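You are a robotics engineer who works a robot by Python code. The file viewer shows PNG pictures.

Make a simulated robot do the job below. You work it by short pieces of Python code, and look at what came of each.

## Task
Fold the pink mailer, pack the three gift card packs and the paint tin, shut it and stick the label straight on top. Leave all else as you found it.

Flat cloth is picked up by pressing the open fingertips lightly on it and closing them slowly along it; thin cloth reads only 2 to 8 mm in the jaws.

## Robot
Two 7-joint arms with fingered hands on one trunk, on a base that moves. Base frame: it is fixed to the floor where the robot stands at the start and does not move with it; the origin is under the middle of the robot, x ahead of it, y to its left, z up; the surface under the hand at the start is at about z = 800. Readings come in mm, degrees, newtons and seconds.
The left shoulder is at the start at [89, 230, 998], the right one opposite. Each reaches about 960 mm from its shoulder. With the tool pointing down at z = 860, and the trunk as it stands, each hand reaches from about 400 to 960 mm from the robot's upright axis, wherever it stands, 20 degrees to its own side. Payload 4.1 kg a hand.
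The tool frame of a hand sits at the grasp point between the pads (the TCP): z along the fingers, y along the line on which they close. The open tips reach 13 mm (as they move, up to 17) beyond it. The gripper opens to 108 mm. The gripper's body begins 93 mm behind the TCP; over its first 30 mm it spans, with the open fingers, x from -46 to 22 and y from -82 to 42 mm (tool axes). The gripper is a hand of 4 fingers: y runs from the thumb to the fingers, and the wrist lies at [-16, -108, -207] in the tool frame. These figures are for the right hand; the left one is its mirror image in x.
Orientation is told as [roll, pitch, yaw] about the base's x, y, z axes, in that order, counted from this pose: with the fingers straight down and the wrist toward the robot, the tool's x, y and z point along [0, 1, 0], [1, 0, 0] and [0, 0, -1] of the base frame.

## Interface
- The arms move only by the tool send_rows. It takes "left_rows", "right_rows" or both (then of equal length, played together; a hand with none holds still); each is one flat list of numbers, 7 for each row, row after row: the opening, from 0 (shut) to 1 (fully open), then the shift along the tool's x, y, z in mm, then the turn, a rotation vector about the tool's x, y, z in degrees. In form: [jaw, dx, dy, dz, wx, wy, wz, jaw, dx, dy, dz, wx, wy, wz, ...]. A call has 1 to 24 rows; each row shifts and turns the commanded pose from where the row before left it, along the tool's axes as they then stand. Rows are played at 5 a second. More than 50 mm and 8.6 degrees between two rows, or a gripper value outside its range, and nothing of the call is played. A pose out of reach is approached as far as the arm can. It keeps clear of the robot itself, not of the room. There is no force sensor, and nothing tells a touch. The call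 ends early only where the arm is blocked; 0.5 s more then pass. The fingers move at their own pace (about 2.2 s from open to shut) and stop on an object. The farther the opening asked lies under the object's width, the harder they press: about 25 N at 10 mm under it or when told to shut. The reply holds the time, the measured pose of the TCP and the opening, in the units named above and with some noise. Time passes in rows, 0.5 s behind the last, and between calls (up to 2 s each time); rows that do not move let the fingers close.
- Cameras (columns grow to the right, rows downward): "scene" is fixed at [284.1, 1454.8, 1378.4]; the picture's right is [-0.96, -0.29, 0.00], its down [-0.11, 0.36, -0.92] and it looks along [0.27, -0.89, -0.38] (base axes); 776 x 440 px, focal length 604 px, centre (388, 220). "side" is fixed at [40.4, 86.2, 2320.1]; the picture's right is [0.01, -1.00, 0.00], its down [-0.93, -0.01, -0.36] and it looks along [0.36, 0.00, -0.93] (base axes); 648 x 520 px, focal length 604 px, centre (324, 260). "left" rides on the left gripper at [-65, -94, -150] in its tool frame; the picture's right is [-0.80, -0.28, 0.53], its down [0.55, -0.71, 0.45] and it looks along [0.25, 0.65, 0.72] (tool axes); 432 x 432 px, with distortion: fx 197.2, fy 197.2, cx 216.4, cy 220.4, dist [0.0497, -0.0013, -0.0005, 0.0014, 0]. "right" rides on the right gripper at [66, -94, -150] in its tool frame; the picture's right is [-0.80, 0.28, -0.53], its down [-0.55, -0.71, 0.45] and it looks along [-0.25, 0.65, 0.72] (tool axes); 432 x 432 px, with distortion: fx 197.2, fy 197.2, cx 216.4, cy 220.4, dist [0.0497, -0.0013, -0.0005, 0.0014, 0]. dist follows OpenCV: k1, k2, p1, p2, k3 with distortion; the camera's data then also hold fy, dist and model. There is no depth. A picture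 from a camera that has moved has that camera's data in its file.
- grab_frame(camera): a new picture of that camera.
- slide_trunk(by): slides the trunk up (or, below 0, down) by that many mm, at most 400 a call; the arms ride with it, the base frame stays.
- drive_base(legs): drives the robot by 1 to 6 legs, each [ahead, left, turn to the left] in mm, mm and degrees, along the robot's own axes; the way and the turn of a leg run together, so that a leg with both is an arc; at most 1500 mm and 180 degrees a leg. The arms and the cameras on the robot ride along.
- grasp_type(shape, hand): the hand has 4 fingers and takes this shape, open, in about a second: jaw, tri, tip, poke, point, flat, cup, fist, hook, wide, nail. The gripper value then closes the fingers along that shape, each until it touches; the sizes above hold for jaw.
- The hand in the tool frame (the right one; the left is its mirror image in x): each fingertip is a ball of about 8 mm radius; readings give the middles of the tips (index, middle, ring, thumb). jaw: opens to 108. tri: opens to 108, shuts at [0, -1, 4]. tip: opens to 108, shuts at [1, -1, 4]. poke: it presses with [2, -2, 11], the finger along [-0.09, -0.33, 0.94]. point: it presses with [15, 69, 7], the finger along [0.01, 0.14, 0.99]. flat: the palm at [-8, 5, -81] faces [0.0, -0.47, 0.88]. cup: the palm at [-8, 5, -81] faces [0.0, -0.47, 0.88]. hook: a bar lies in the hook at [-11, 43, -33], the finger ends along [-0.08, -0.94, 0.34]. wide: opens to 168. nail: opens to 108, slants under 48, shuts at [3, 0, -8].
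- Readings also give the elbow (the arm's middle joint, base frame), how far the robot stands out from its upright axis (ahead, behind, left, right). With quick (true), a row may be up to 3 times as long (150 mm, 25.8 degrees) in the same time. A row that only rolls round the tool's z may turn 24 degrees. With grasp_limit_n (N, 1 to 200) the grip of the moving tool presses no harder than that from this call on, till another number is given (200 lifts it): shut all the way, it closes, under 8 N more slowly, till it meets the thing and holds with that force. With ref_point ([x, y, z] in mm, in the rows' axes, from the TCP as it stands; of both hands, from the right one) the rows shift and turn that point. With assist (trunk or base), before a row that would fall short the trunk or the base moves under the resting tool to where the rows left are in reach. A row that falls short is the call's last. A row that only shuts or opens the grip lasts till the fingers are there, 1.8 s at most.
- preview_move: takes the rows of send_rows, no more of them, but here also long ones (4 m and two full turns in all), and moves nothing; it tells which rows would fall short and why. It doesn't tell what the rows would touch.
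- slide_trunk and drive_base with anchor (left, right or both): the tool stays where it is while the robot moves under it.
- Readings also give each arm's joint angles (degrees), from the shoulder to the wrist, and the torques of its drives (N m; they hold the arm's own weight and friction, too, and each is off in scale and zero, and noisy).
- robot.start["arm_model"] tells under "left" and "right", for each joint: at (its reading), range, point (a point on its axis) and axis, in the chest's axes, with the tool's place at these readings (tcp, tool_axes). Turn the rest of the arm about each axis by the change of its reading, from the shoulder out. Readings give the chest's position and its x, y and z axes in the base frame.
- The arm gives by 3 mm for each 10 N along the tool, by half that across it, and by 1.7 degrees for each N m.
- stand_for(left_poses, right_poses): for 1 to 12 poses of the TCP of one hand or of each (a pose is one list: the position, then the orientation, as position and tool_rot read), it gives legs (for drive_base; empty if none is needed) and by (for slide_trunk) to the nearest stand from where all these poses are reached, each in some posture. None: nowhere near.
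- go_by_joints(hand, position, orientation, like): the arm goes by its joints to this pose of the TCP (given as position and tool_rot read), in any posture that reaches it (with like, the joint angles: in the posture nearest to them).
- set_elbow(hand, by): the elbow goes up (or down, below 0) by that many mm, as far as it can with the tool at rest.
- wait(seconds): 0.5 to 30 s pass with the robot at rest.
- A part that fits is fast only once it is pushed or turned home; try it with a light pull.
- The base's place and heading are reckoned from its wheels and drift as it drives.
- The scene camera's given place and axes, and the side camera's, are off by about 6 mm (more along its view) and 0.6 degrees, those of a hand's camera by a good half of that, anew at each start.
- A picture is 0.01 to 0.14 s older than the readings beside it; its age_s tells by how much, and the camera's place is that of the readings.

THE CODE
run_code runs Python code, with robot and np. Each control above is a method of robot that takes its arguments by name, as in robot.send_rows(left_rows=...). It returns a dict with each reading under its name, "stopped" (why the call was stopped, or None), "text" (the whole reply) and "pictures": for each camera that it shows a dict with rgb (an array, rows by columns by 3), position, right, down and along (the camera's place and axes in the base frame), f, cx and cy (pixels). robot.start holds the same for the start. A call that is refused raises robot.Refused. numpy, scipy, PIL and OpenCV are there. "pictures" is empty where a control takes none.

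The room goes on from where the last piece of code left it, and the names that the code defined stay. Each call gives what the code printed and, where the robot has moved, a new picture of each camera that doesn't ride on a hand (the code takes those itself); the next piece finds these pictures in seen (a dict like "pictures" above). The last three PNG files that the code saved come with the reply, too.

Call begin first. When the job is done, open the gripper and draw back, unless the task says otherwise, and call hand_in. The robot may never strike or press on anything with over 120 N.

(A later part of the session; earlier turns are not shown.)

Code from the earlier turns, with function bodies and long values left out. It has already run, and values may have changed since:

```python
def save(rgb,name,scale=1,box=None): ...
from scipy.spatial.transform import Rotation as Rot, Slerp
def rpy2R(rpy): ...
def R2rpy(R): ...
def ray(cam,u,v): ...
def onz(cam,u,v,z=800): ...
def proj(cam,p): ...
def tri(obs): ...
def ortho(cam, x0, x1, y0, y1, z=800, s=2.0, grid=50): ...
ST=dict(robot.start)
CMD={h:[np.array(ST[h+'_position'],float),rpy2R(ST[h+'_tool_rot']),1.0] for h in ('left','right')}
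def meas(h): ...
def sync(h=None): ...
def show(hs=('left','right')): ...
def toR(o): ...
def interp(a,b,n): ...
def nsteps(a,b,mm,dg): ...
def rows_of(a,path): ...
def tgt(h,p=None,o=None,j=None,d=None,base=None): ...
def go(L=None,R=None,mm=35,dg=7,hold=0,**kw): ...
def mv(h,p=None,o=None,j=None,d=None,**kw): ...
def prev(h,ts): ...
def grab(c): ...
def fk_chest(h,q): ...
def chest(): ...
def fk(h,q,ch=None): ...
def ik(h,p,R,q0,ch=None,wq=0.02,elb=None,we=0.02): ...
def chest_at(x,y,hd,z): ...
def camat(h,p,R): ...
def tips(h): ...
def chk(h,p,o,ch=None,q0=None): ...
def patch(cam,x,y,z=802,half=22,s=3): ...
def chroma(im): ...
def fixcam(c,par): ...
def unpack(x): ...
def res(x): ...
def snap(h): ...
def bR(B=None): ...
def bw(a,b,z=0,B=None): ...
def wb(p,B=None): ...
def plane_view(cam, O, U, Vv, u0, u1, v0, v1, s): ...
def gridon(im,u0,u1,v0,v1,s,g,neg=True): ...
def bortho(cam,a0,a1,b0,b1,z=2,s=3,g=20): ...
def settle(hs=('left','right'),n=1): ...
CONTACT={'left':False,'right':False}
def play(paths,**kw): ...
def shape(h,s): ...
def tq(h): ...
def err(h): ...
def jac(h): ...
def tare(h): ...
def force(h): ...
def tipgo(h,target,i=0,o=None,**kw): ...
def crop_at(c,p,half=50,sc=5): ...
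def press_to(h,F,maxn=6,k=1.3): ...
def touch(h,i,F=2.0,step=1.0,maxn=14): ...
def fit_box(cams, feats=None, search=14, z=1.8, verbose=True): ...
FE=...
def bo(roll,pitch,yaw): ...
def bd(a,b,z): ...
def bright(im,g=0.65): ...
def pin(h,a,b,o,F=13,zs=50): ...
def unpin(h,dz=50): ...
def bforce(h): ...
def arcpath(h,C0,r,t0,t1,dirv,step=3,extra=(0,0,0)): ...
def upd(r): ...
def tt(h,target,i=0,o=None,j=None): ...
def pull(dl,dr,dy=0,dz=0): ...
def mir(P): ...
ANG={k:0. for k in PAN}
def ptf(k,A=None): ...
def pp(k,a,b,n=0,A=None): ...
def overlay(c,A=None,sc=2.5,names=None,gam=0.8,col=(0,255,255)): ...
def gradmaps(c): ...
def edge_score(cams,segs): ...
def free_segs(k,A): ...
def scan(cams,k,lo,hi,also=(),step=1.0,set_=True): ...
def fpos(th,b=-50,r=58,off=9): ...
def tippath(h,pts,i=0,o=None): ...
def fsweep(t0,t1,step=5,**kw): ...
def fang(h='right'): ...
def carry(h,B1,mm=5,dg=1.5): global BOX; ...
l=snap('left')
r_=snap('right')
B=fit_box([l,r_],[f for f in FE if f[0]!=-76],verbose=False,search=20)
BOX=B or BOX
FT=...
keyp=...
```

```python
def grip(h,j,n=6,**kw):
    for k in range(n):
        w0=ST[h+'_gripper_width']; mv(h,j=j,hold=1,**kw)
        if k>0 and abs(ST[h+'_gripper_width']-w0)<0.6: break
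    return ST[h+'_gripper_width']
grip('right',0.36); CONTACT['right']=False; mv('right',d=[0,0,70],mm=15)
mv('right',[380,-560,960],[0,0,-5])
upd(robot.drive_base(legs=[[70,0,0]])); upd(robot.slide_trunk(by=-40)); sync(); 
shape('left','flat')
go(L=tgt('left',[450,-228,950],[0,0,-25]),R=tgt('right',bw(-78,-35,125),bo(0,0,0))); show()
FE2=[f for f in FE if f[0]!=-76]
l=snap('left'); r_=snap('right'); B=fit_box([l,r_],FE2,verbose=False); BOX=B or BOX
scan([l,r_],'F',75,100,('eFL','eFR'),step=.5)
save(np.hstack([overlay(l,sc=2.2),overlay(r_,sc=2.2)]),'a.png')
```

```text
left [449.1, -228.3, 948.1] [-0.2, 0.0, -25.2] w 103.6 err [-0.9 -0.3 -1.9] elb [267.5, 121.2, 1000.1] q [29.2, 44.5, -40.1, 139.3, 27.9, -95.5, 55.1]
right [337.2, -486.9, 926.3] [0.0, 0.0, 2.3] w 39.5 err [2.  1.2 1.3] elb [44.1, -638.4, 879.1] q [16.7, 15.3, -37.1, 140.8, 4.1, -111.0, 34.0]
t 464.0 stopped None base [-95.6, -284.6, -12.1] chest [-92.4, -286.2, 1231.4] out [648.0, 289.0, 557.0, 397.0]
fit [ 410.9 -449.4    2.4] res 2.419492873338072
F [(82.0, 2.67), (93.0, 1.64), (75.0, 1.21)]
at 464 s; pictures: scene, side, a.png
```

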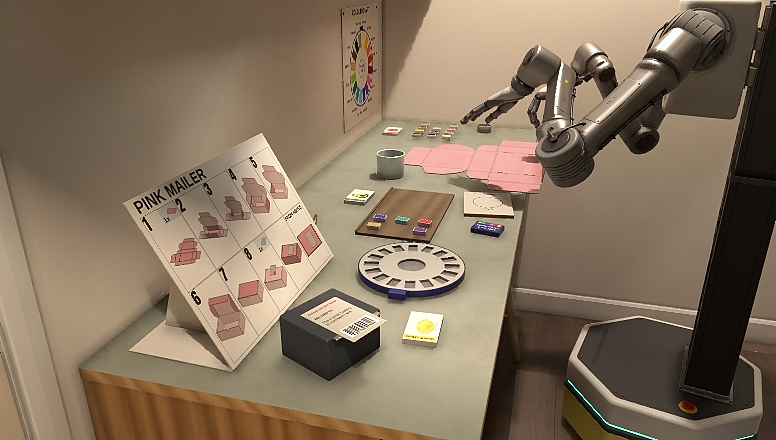

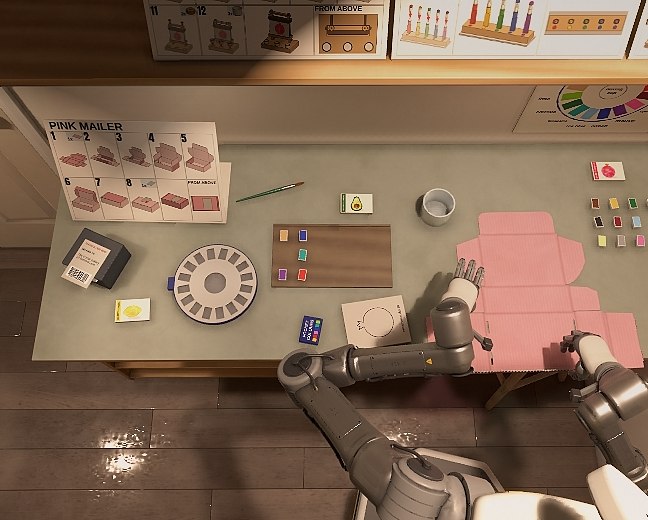

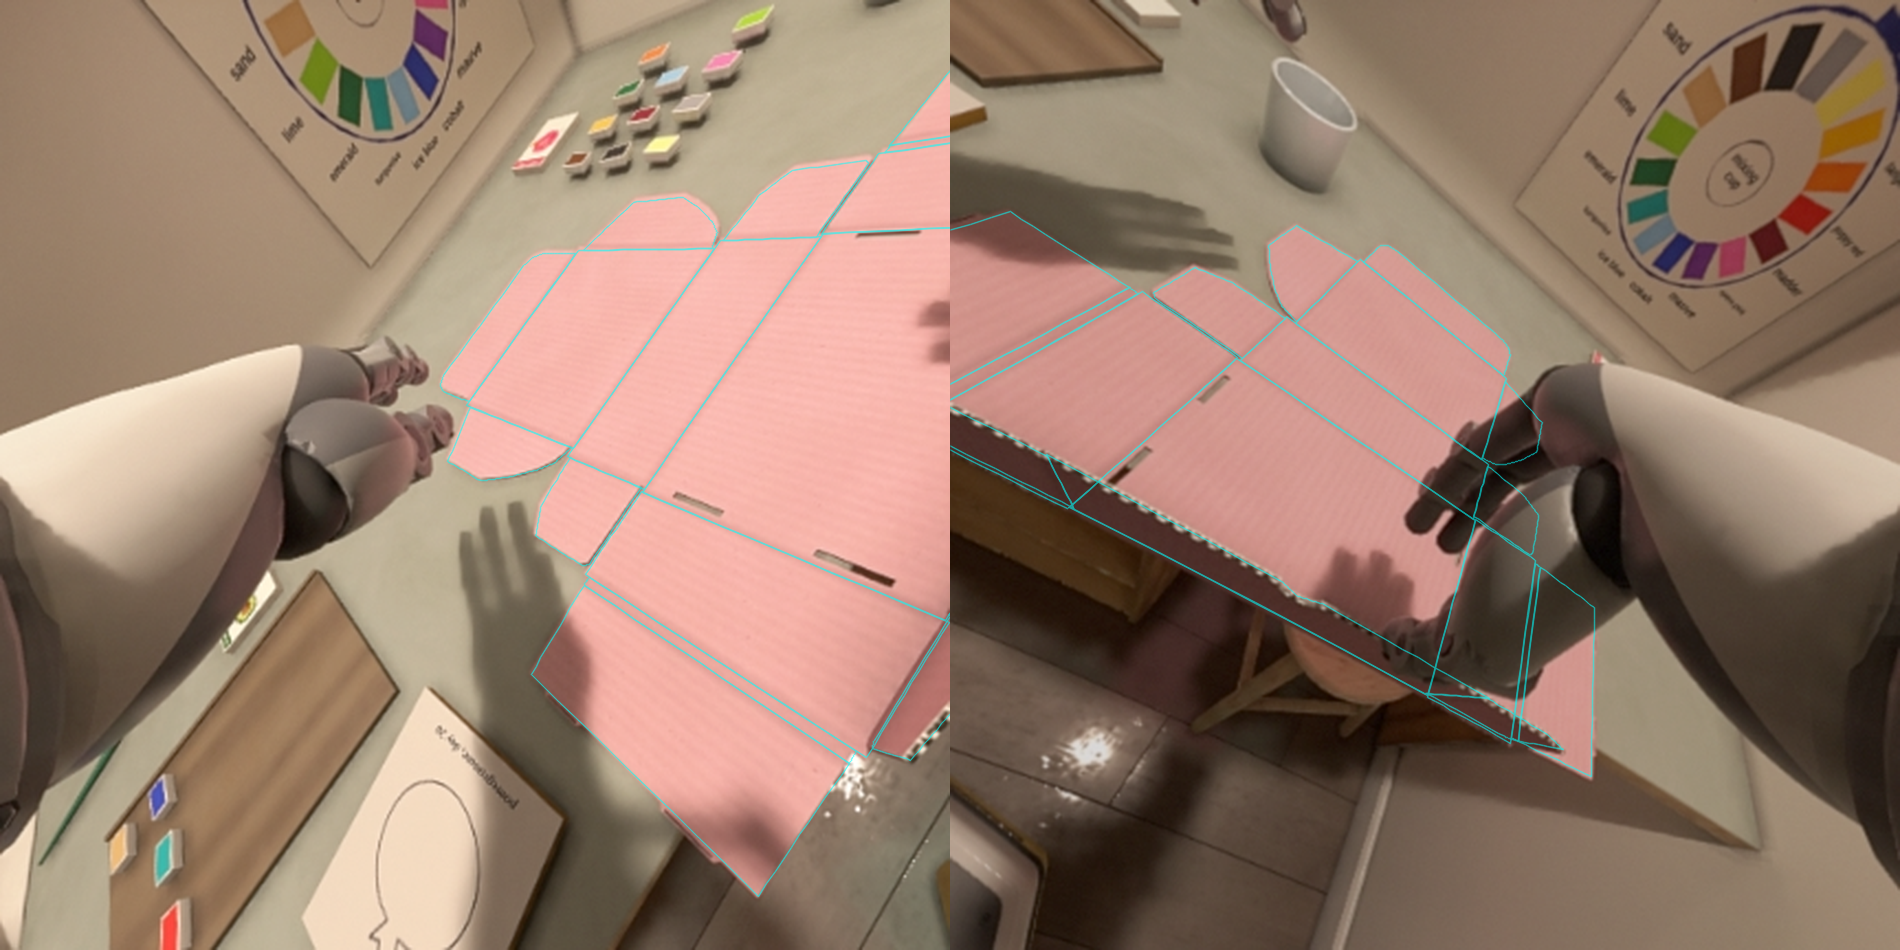

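```python
print(ST['left_fingertips'])
Rl=rpy2R(bo(0,-8,-90))
tipgo('left',bw(225,200,130),i=1,o=Rl); tipgo('left',bw(232,195,40),i=1,mm=20); tipgo('left',bw(232,195,14),i=1,mm=8); print(wb(tips('left'))); show()
mv('right',bw(-80,-25,53),bo(0,0,0),mm=15); mv('right'); print(grip('right',0.0,grasp_limit_n=14)); CONTACT['right']=True
PINCH=tgt('right')
def tilt(deg):
    piv=bw(-45,0,0); Rt=Rot.from_rotvec(-bR()[:,1]*np.radians(deg)).as_matrix()
    return tgt('right',piv+Rt@(PINCH[0]-piv),Rt@PINCH[1])
print(chk('right',tilt(15)[0],tilt(15)[1]))
go(R=tilt(7),dg=1.5); l=snap('left'); i1=l['rgb']
go(R=tilt(14),dg=1.5); l=snap('left'); r_=snap('right'); show()
save(np.hstack([overlay(l,sc=2.2,names=['base','B','lid','dL']),overlay(r_,sc=2.2,names=['base','B','lid','dL'])]),'a.png')
```

```text
[[-12.8, 103.7, -25.4], [11.7, 113.2, -20.2], [34.1, 104.6, -25.3], [-13.8, 54.7, -29.7]]
[[208.3 206.3  17.2]
 [232.8 196.2  13.3]
 [255.2 205.5  17.1]
 [207.2 255.4  14.7]]
left [618.4, -134.8, 777.6] [-0.2, -8.0, -87.4] w 103.6 err [ 0.4  1.2 -0.6] elb [306.9, 109.0, 1034.4] q [36.9, 45.4, -33.5, 73.8, 96.3, -65.3, -64.6]
right [334.9, -486.9, 925.2] [0.0, 0.0, 2.3] w 39.5 err [-0.3  1.2  0.2] elb [41.5, -638.3, 878.4] q [16.7, 15.3, -37.1, 140.9, 4.0, -111.1, 34.0]
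t 470.1 stopped None base [-95.6, -284.6, -12.1] chest [-91.6, -285.3, 1231.3] out [738.0, 289.0, 556.0, 396.0]
2.6
(array([ -4.,  21., -45., 134., -17., -73.,  35.]), np.float64(0.0), array([-103., -645.,  867.]))
left [618.3, -134.5, 777.5] [-0.1, -8.0, -87.4] w 103.6 err [ 0.3  1.5 -0.7] elb [306.4, 111.7, 1033.3] q [37.0, 45.4, -33.5, 73.7, 96.3, -65.4, -64.6]
right [319.8, -478.0, 845.5] [0.2, -13.9, 2.2] w 3.1 err [-0.5  0.3  2.5] elb [-95.3, -649.7, 862.8] q [-1.8, 20.9, -45.6, 135.5, -16.0, -76.9, 35.8]
t 478.9 stopped None base [-95.6, -284.6, -12.1] chest [-92.7, -286.4, 1229.7] out [738.0, 289.0, 556.0, 433.0]
at 479 s; pictures: scene, side, a.png
```

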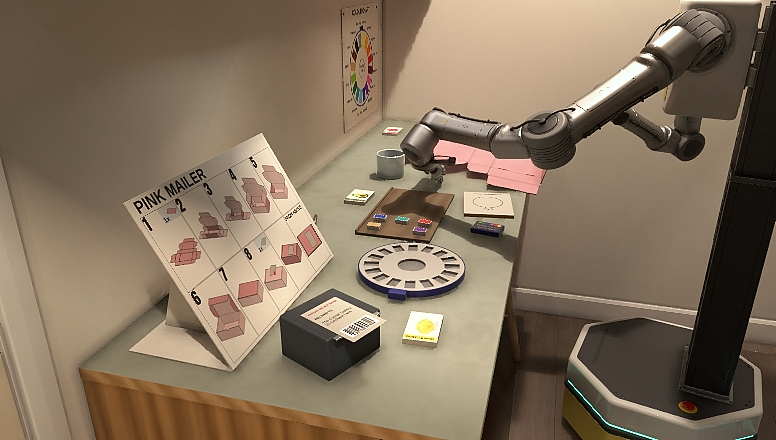

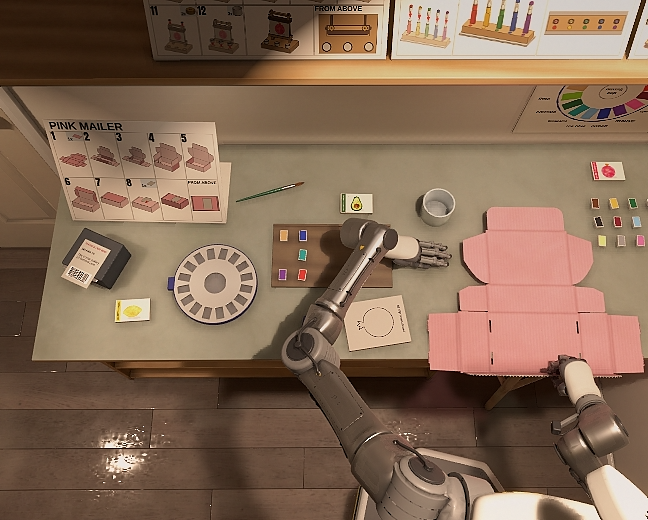

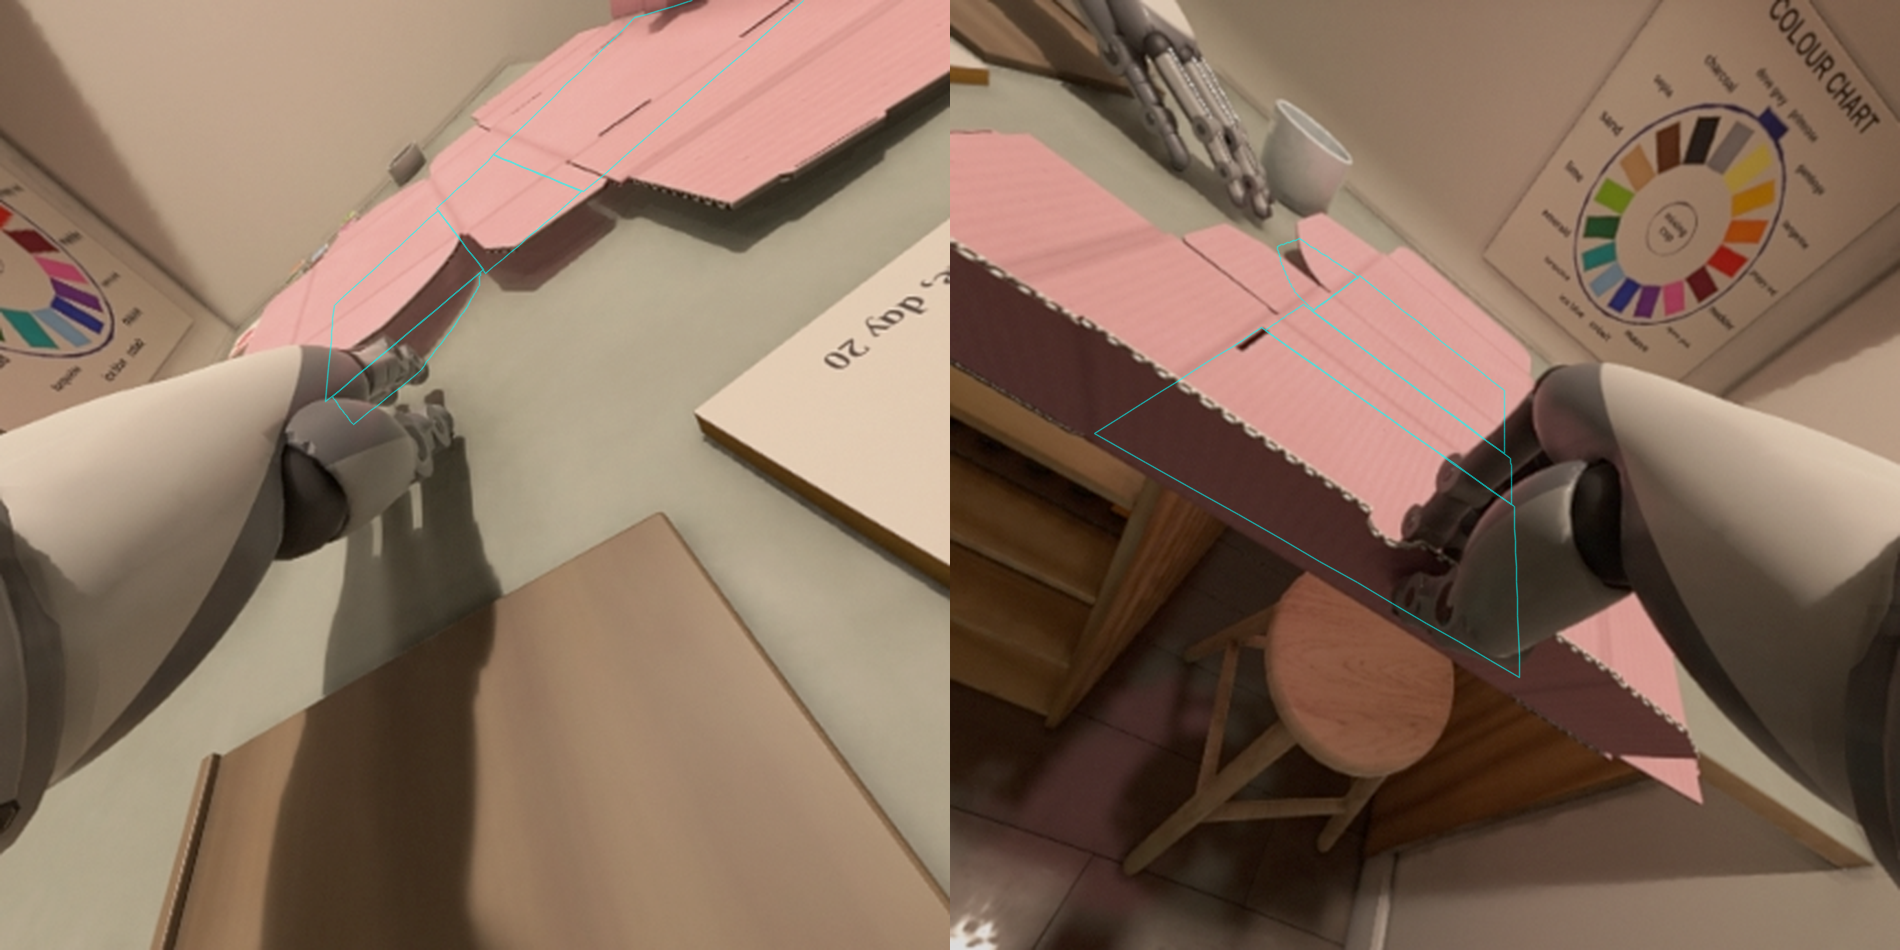

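```python
s_=grab('side')
def px(u,v,sc,off=0): return ((u-off+.5)/sc-.5,(v+.5)/sc-.5)
for nm,a,b in [('ear chamfer',px(490,250,2.2),px(1222,224,2.2,950)),('side corner',px(730,204,2.2),px(1030,133,2.2,950))]:
    p,e=tri([(l,*a),(r_,*b)]); print(nm,wb(p),e)
o,d=ray(r_,*px(1298,224,2.2,950))
for z in (20,30,40,50): print(z,wb(o+d*(800+z-o[2])/d[2]))
save(bright(r_['rgb']),'a.png',6,(110,50,230,170))
```

```text
ear chamfer [140.9 184.2  25.4] [array([6.3, 3.4]), array([ 3.8, -2.9])]
side corner [ 75.8 265.3  17.8] [array([ 1.8, -0. ]), array([1.3, 0.1])]
20 [245.5 169.8  20. ]
30 [214.3 161.1  30. ]
40 [183.1 152.5  40. ]
50 [151.9 143.9  50. ]
at 479 s; pictures: a.png
```

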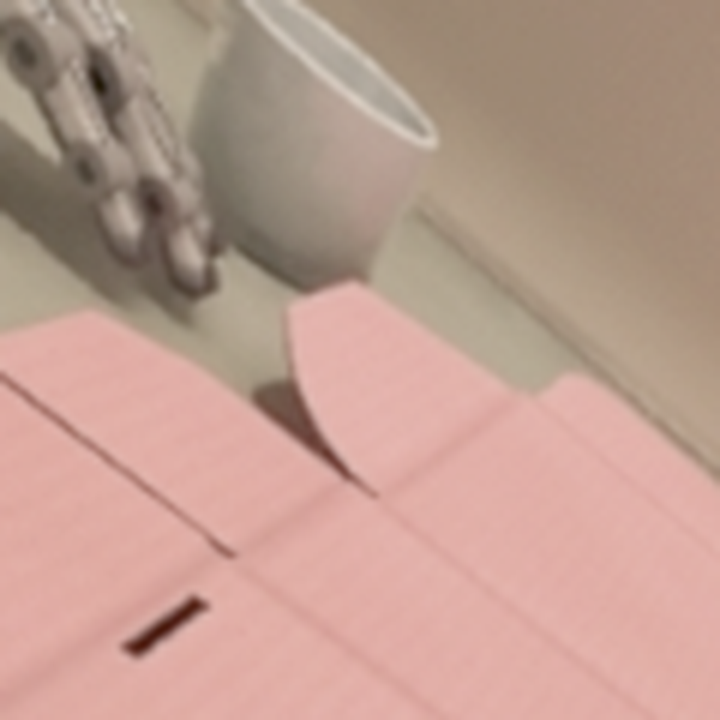

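```python
go(R=tilt(20),dg=1.5); l=snap('left'); r_=snap('right'); s_=grab('side'); show()
save(bright(r_['rgb']),'a.png',6,(110,50,230,170)); save(bright(l['rgb']),'b.png',2.2); save(s_['rgb'],'c.png',5,(400,190,648,400))
```

```text
left [618.3, -134.8, 777.6] [-0.1, -8.0, -87.4] w 103.6 err [ 0.3  1.2 -0.6] elb [306.4, 111.7, 1033.3] q [37.1, 45.4, -33.5, 73.6, 96.3, -65.5, -64.6]
right [315.0, -478.2, 840.0] [-0.2, -19.9, 2.4] w 3.0 err [-1.   0.3  2.2] elb [-126.7, -648.8, 863.5] q [-6.9, 21.9, -46.2, 133.8, -22.7, -66.1, 37.4]
t 480.2 stopped None base [-95.6, -284.6, -12.1] chest [-93.5, -285.1, 1228.8] out [738.0, 289.0, 555.0, 438.0]
at 480 s; pictures: scene, side, a.png, b.png, c.png
```

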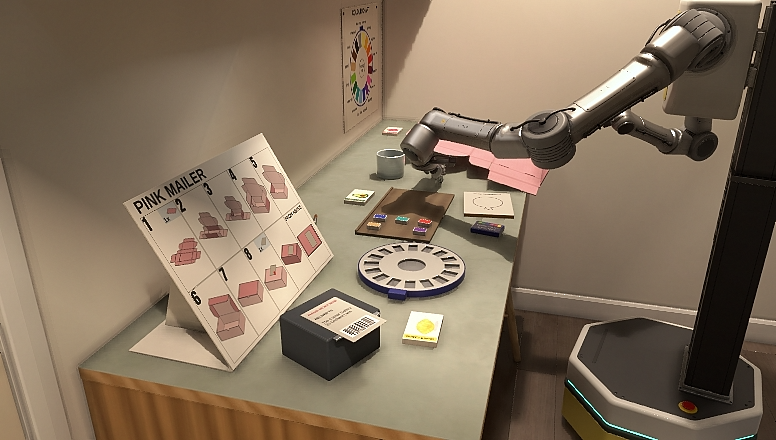

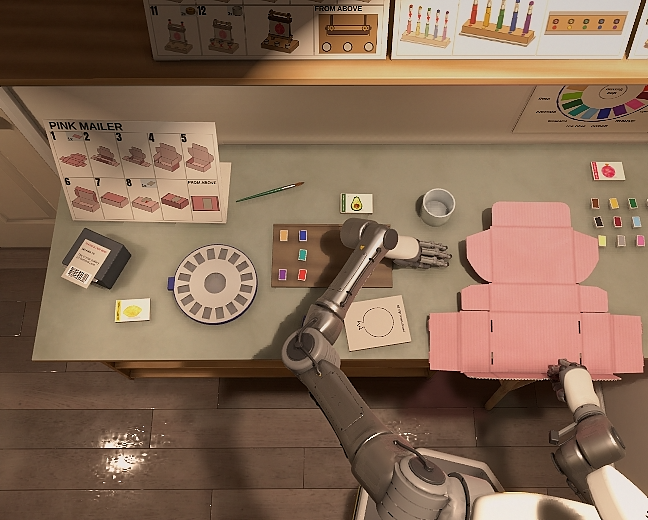

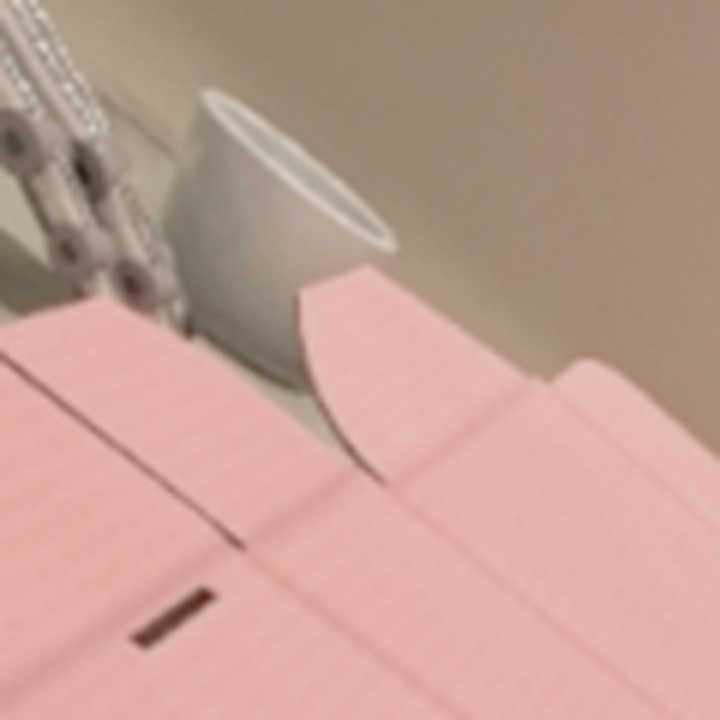

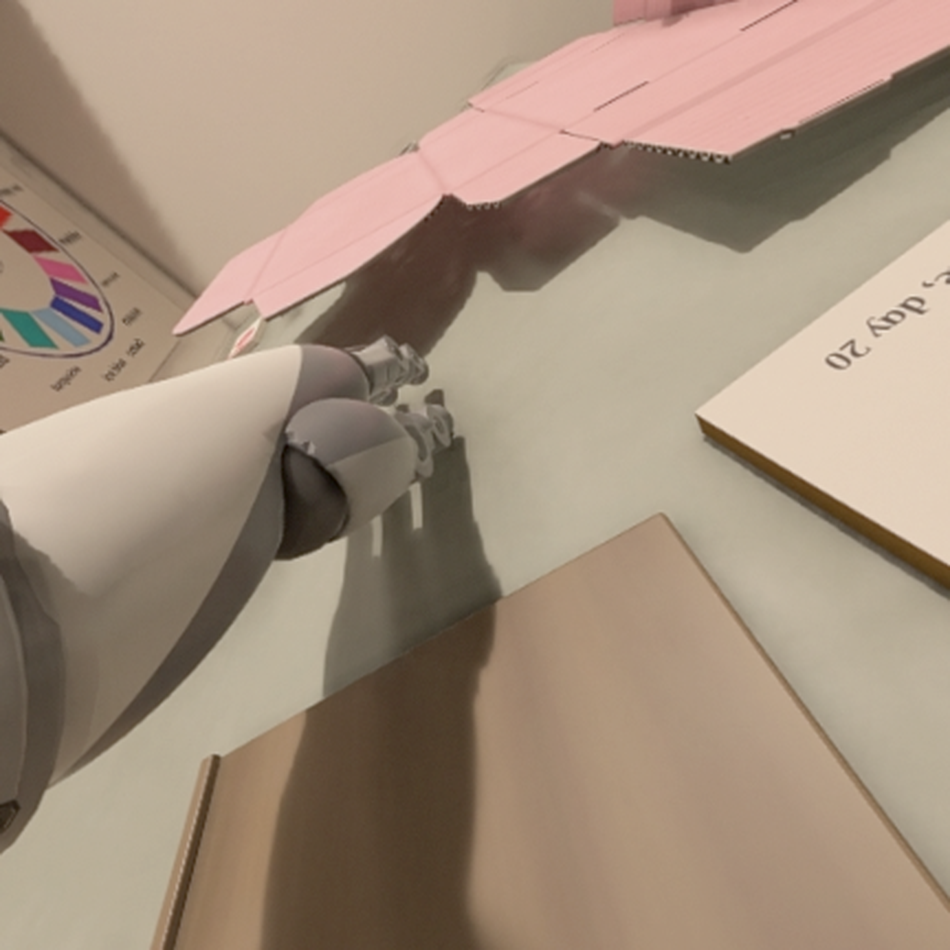

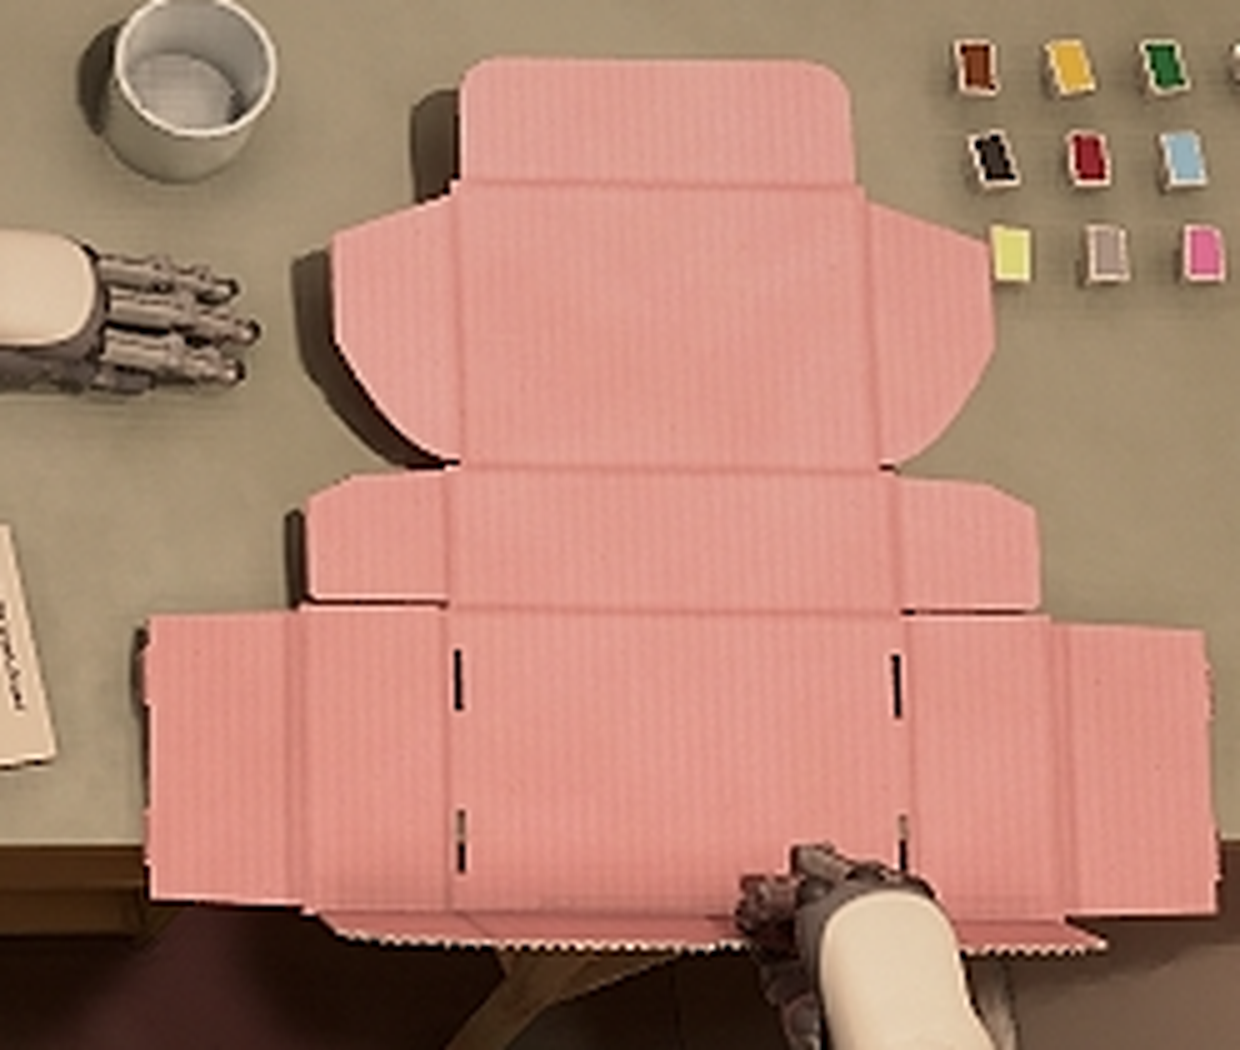

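```python
p,e=tri([(l,*px(266,318,2.2)),(r_,110+368/6-.5,50+265/6-.5)]); print(wb(p),e)
tipgo('left',bw(250,122,13),i=1,mm=12); print(wb(tips('left')))
go(R=tilt(7),dg=1.5); grip('right',0.36); CONTACT['right']=False
mv('right',d=[0,0,75],mm=15); shape('right','poke')
l=snap('left'); r_=snap('right'); s_=grab('side'); show()
save(np.hstack([overlay(l,sc=2.2,names=['base','B','lid','dL']),overlay(r_,sc=2.2,names=['base','B','lid','dL'])]),'a.png')
```

```text
[262.3 158.7  73.8] [array([-0.3, -0.2]), array([-0.1,  0.2])]
[[227.7 131.4  13.7]
 [252.2 121.3   9.7]
 [274.6 130.6  13.5]
 [226.6 180.5  11.2]]
left [641.1, -208.4, 774.0] [-0.1, -8.0, -87.4] w 0.0 err [ 2.  -0.2 -3.2] elb [336.8, 58.7, 1033.7] q [43.0, 38.4, -37.4, 68.1, 93.0, -63.0, -61.6]
right [326.4, -479.9, 920.7] [0.1, -6.8, 2.6] w 0.0 err [ 0.6 -1.8 -2.6] elb [7.0, -641.6, 870.4] q [11.7, 16.7, -41.3, 143.3, -4.0, -103.0, 33.7]
t 490.4 stopped None base [-95.6, -284.6, -12.1] chest [-92.8, -285.0, 1228.9] out [775.0, 289.0, 510.0, 407.0]
at 490 s; pictures: scene, side, a.png
```

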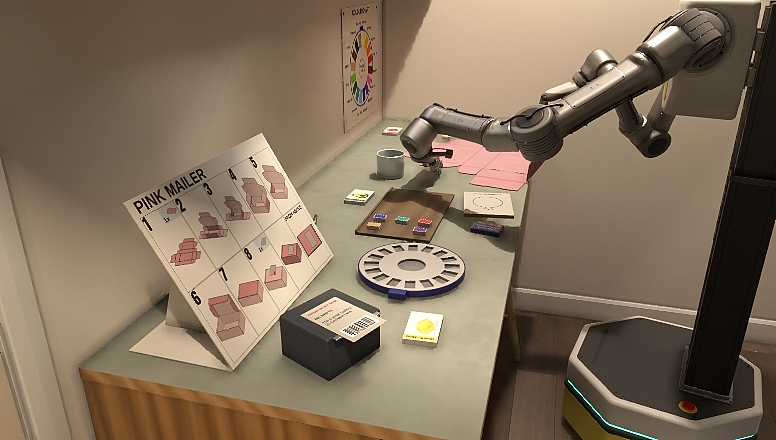

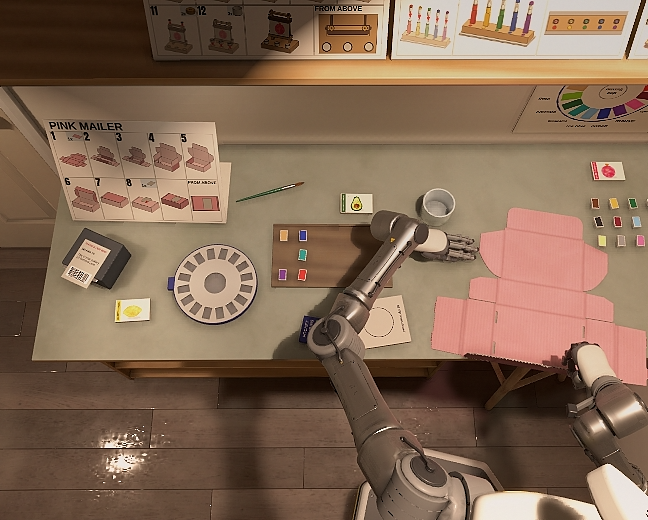

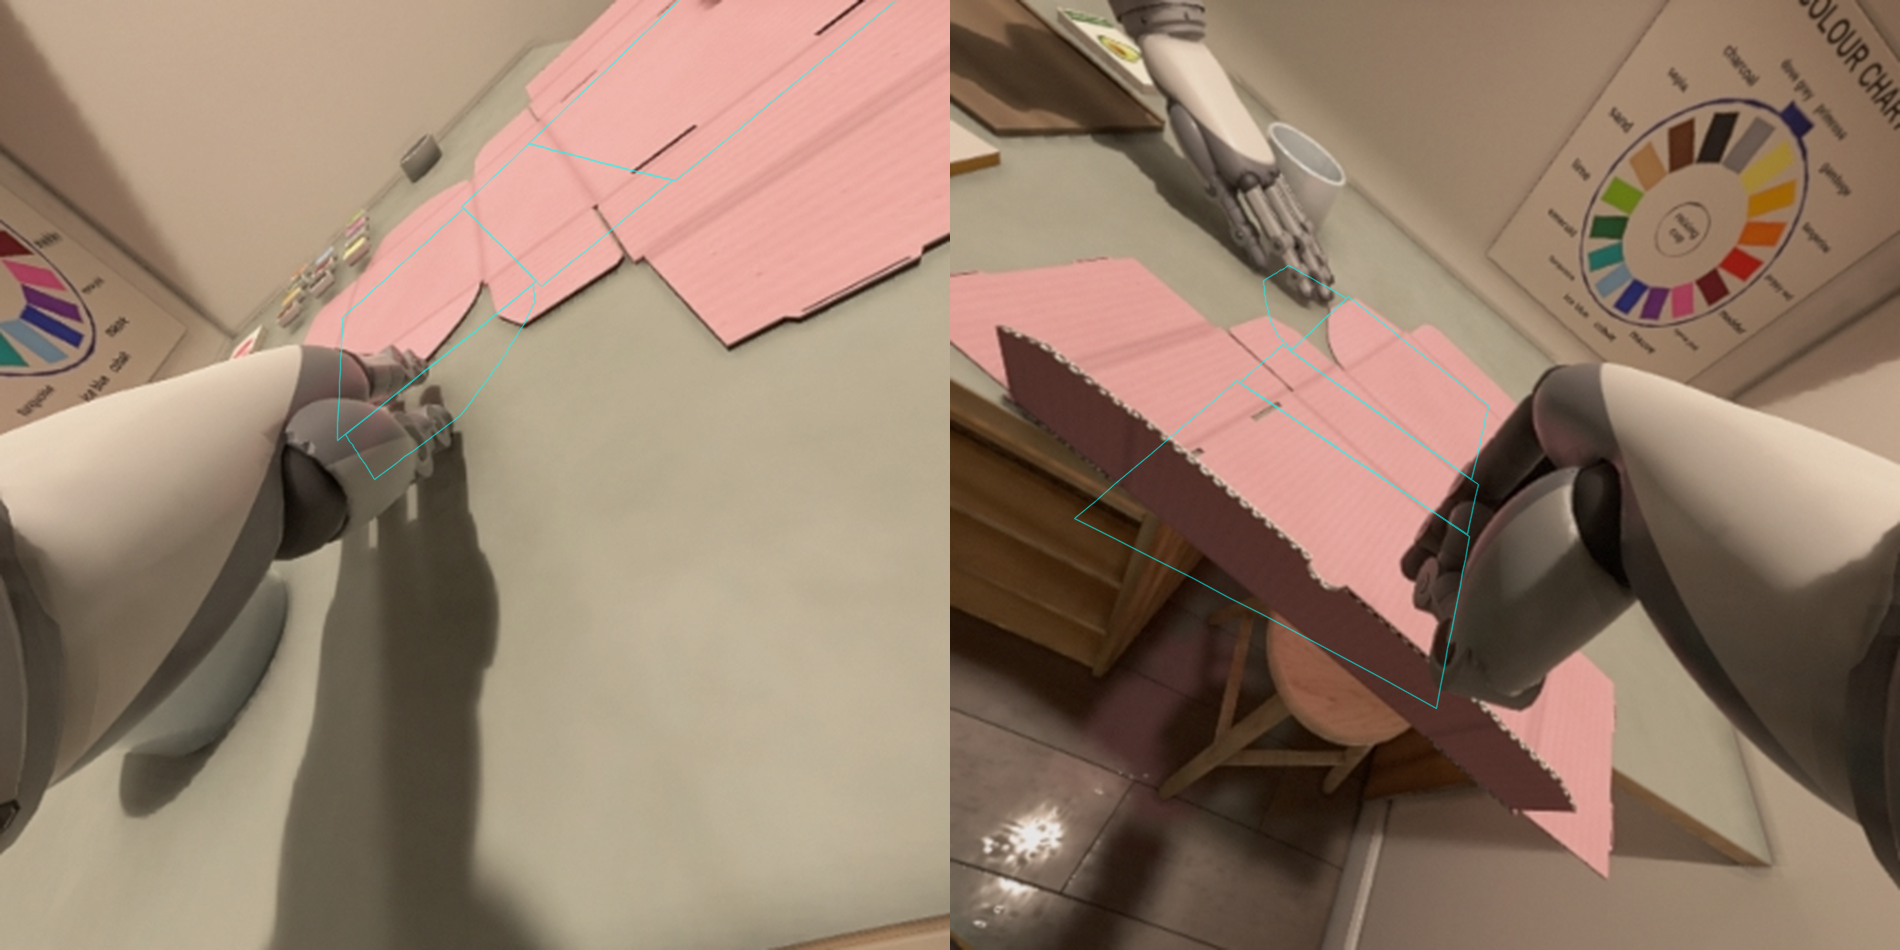

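```python
mv('left',d=[0,20,120],mm=20); mv('left',[470,-260,950],[0,0,-35]); shape('left','nail'); grip('left',0.42)
mv('right',[430,-640,940],[0,0,-10])
l=snap('left'); r_=snap('right')
BOX=[425,-470,-8]; B=fit_box([l,r_],FE2,verbose=False,search=25); BOX=B or BOX; B=fit_box([l,r_],FE2,verbose=False); BOX=B or BOX
scan([l,r_],'F',60,100,('eFL','eFR'),step=.5)
save(np.hstack([overlay(l,sc=2.2),overlay(r_,sc=2.2)]),'a.png'); save(crop_at(r_,[690,-660,810],45,8),'b.png')
```

```text
fit [ 415.2 -464.4   -9. ] res 3.3169345302939632
fit [ 415.2 -464.4   -9. ] res 3.290810640691518
F [(86.0, 2.35), (94.5, 1.87), (88.5, 1.84)]
at 500 s; pictures: scene, side, a.png, b.png
```

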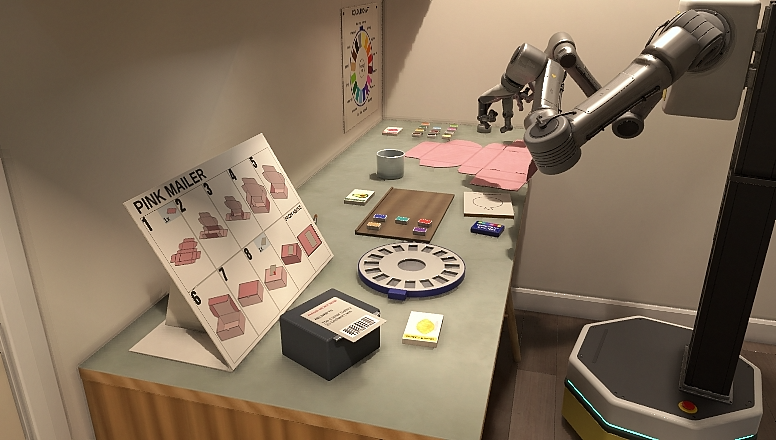

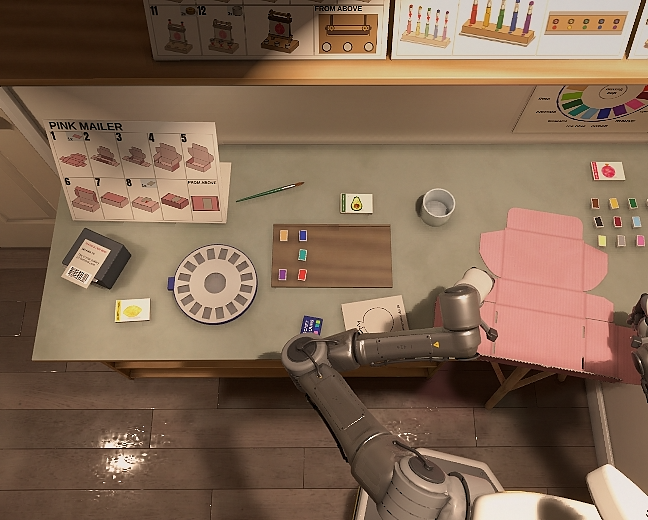

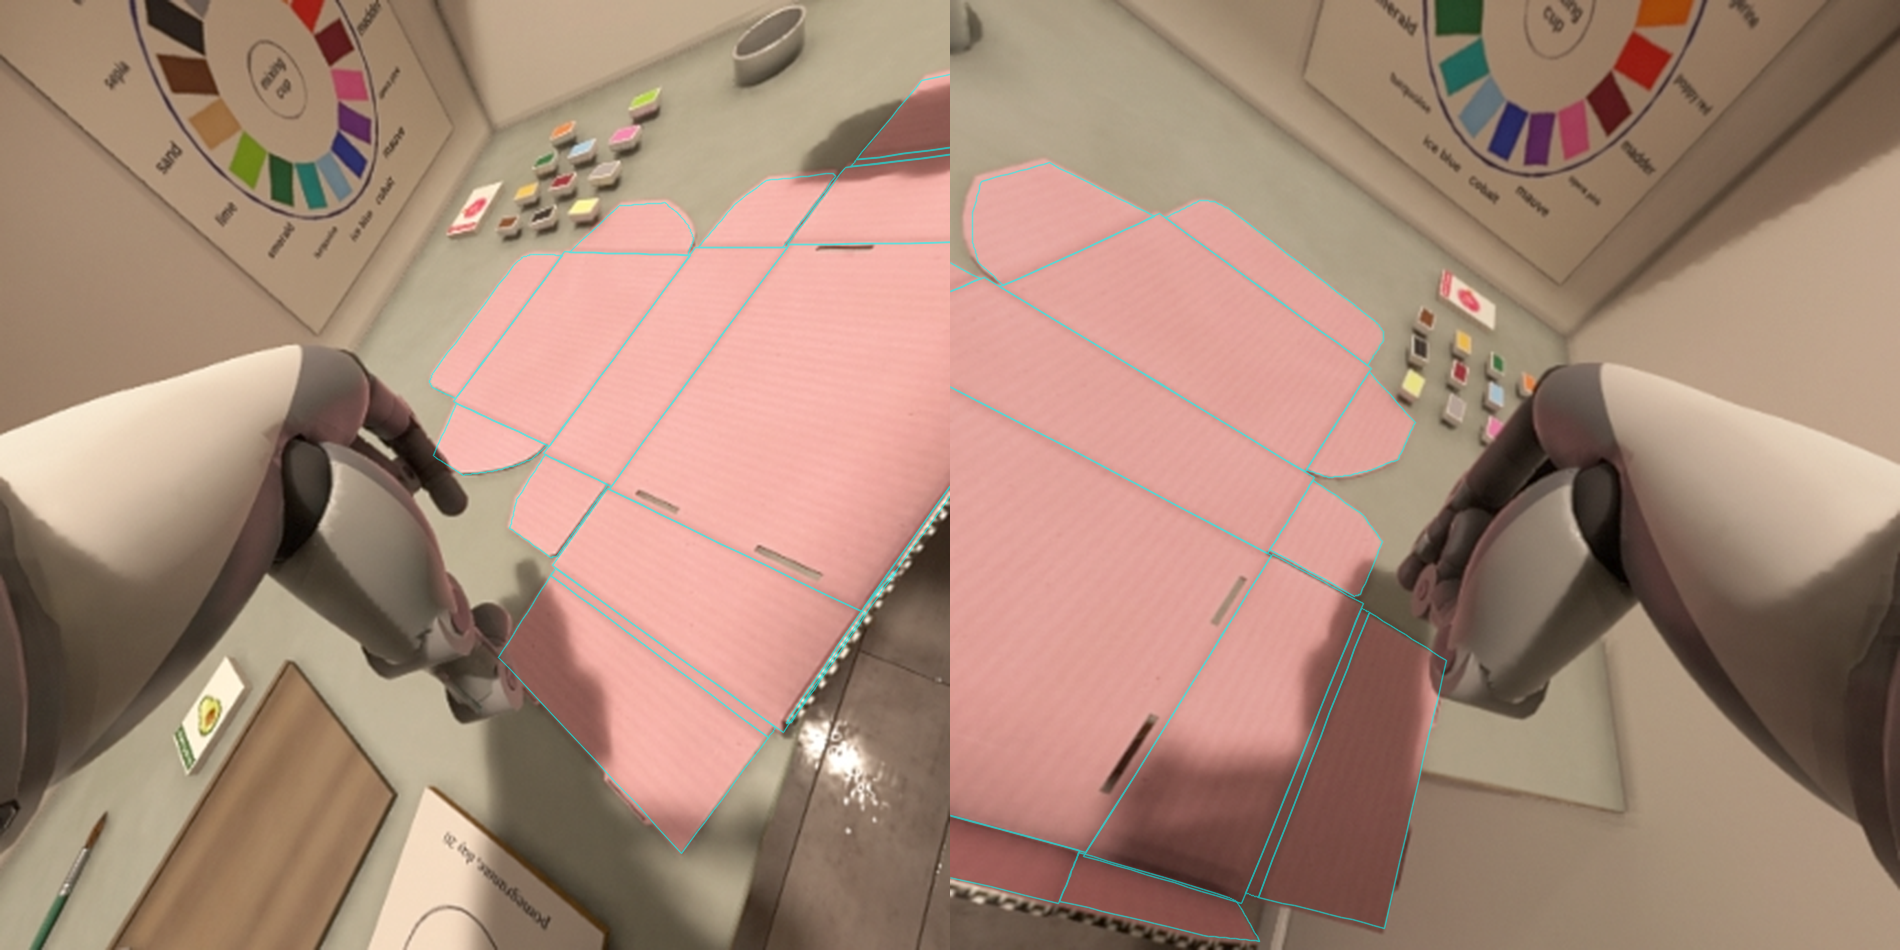

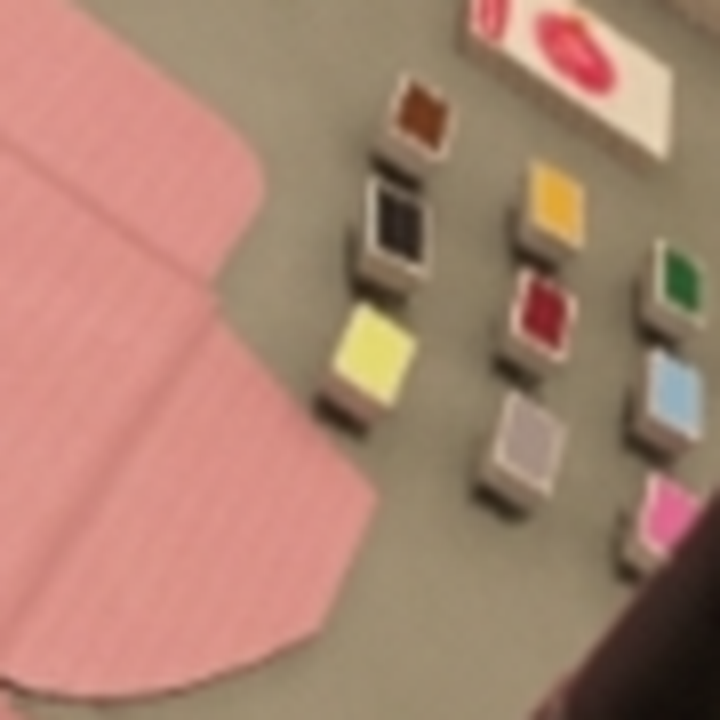

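```python
ANG['F']=83
shape('right','jaw'); mv('right',bw(-80,-15,130),bo(0,0,0),j=0.36); grip('right',0.36)
r_=snap('right'); scan([r_],'F',70,100,('eFL',),step=.5)
aw=-77.3-49*np.cos(np.radians(ANG['F']))
mv('right',bw(aw+2,-25,53),mm=15); mv('right'); print(grip('right',0.0,grasp_limit_n=22),ST['right_fingertips']); CONTACT['right']=True
carry('right',[412,-440,-6]); carry('right',[411,-446,4])
l=snap('left'); r_=snap('right'); B=fit_box([l,r_],FE2,verbose=False,search=25); BOX=B or BOX
save(np.hstack([overlay(l,sc=2.2),overlay(r_,sc=2.2)]),'a.png')
```

```text
F [(70.0, 5.96), (86.0, 5.82), (93.0, 1.36)]
0.0 [[11.2, 2.5, 4.2], [-8.9, 2.9, 3.1], [-26.4, 4.7, -0.8], [1.0, -10.3, 3.8]]
fit [ 405.8 -448.5   -0.5] res 8.976697974612648
at 512 s; pictures: scene, side, a.png
```

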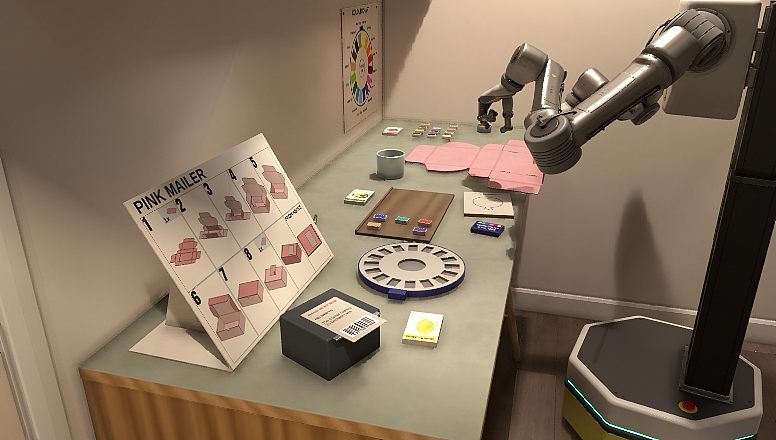

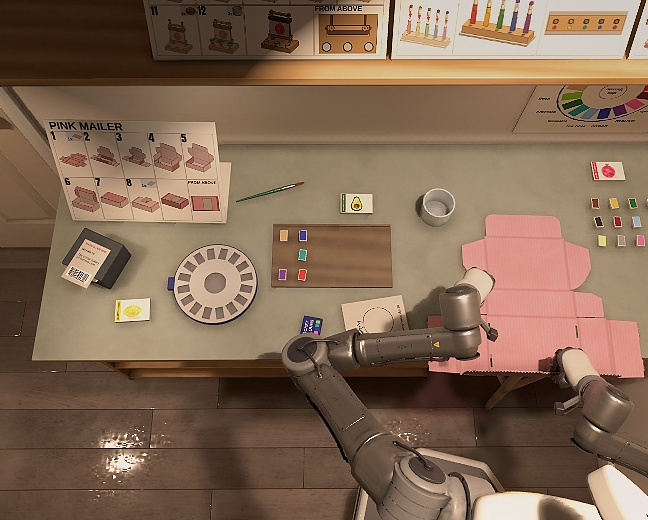

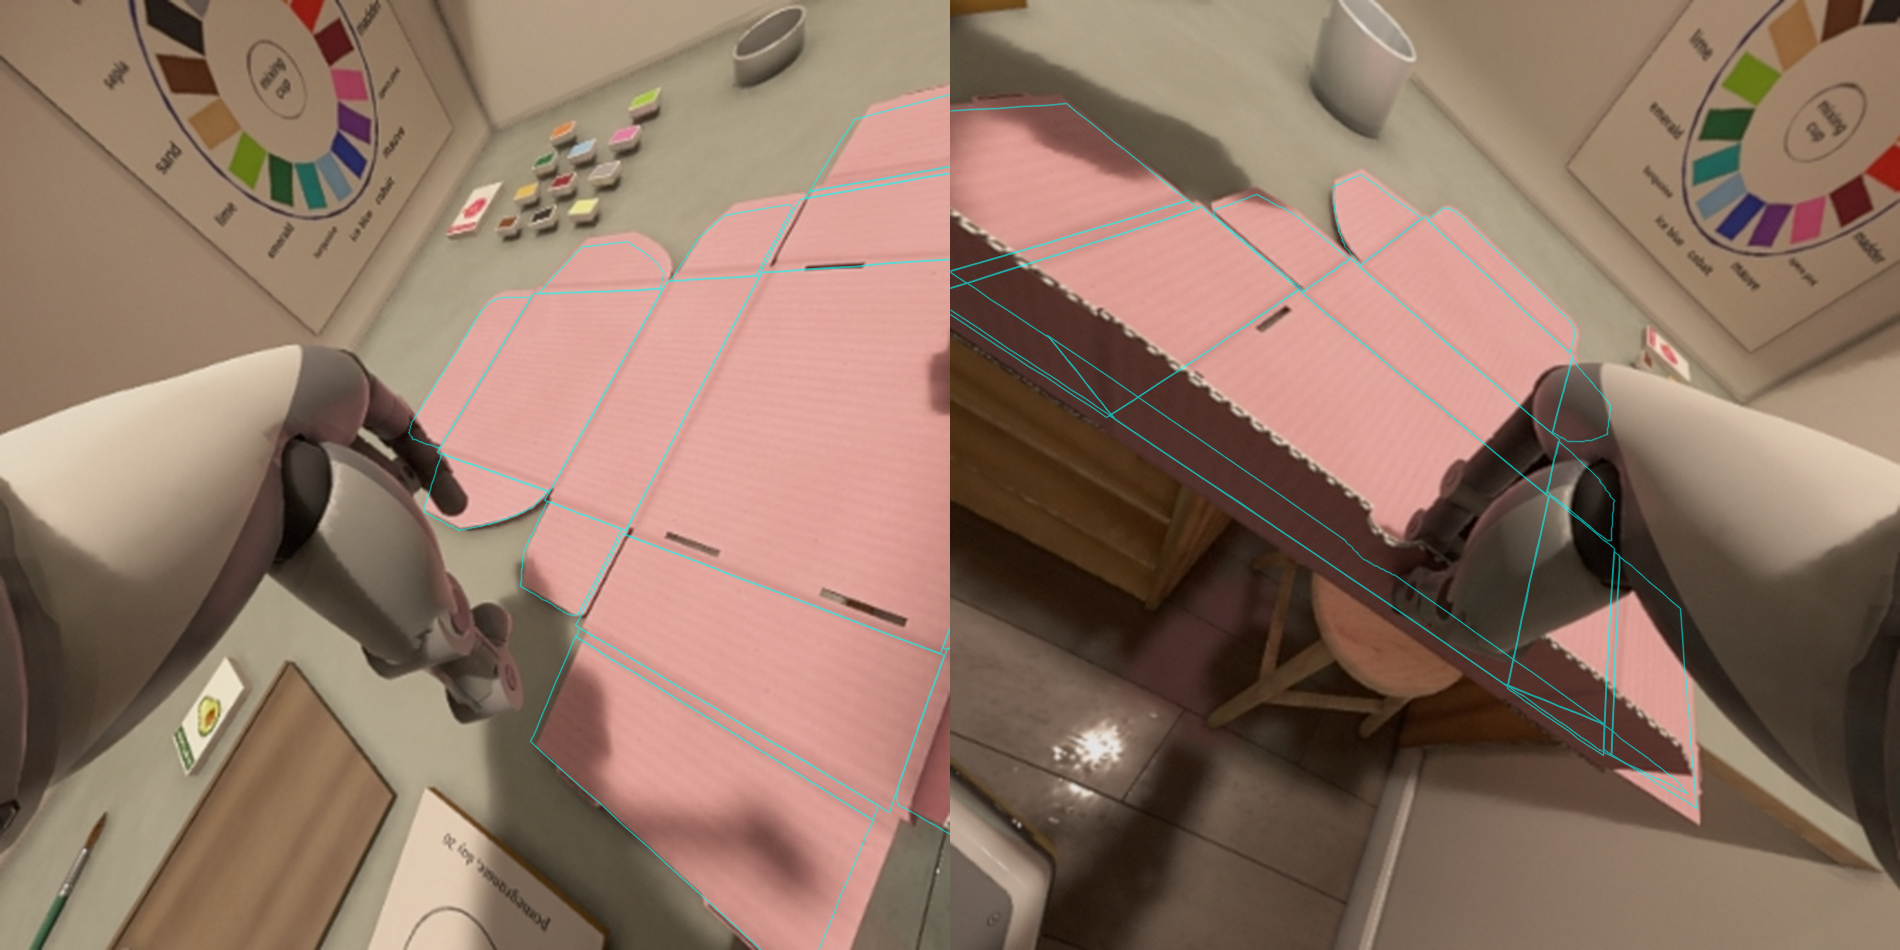

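```python
BOX=[402.5,-449,-0.5]; mv('right',d=[0,0,1.0]); carry('right',[413,-446,3.0])
grip('right',0.36); CONTACT['right']=False; mv('right',d=[0,0,60],mm=15)
l=snap('left'); r_=snap('right'); B=fit_box([l,r_],FE2,verbose=False,search=25); BOX=B or BOX
scan([l,r_],'F',76,92,('eFL',),step=.5)
save(np.hstack([overlay(l,sc=2.2),overlay(r_,sc=2.2)]),'a.png')
```

```text
fit [ 404.9 -449.3    2.4] res 30.058220259112602
F [(88.5, 2.8), (86.0, 2.7), (78.5, 0.7)]
at 518 s; pictures: scene, side, a.png
```

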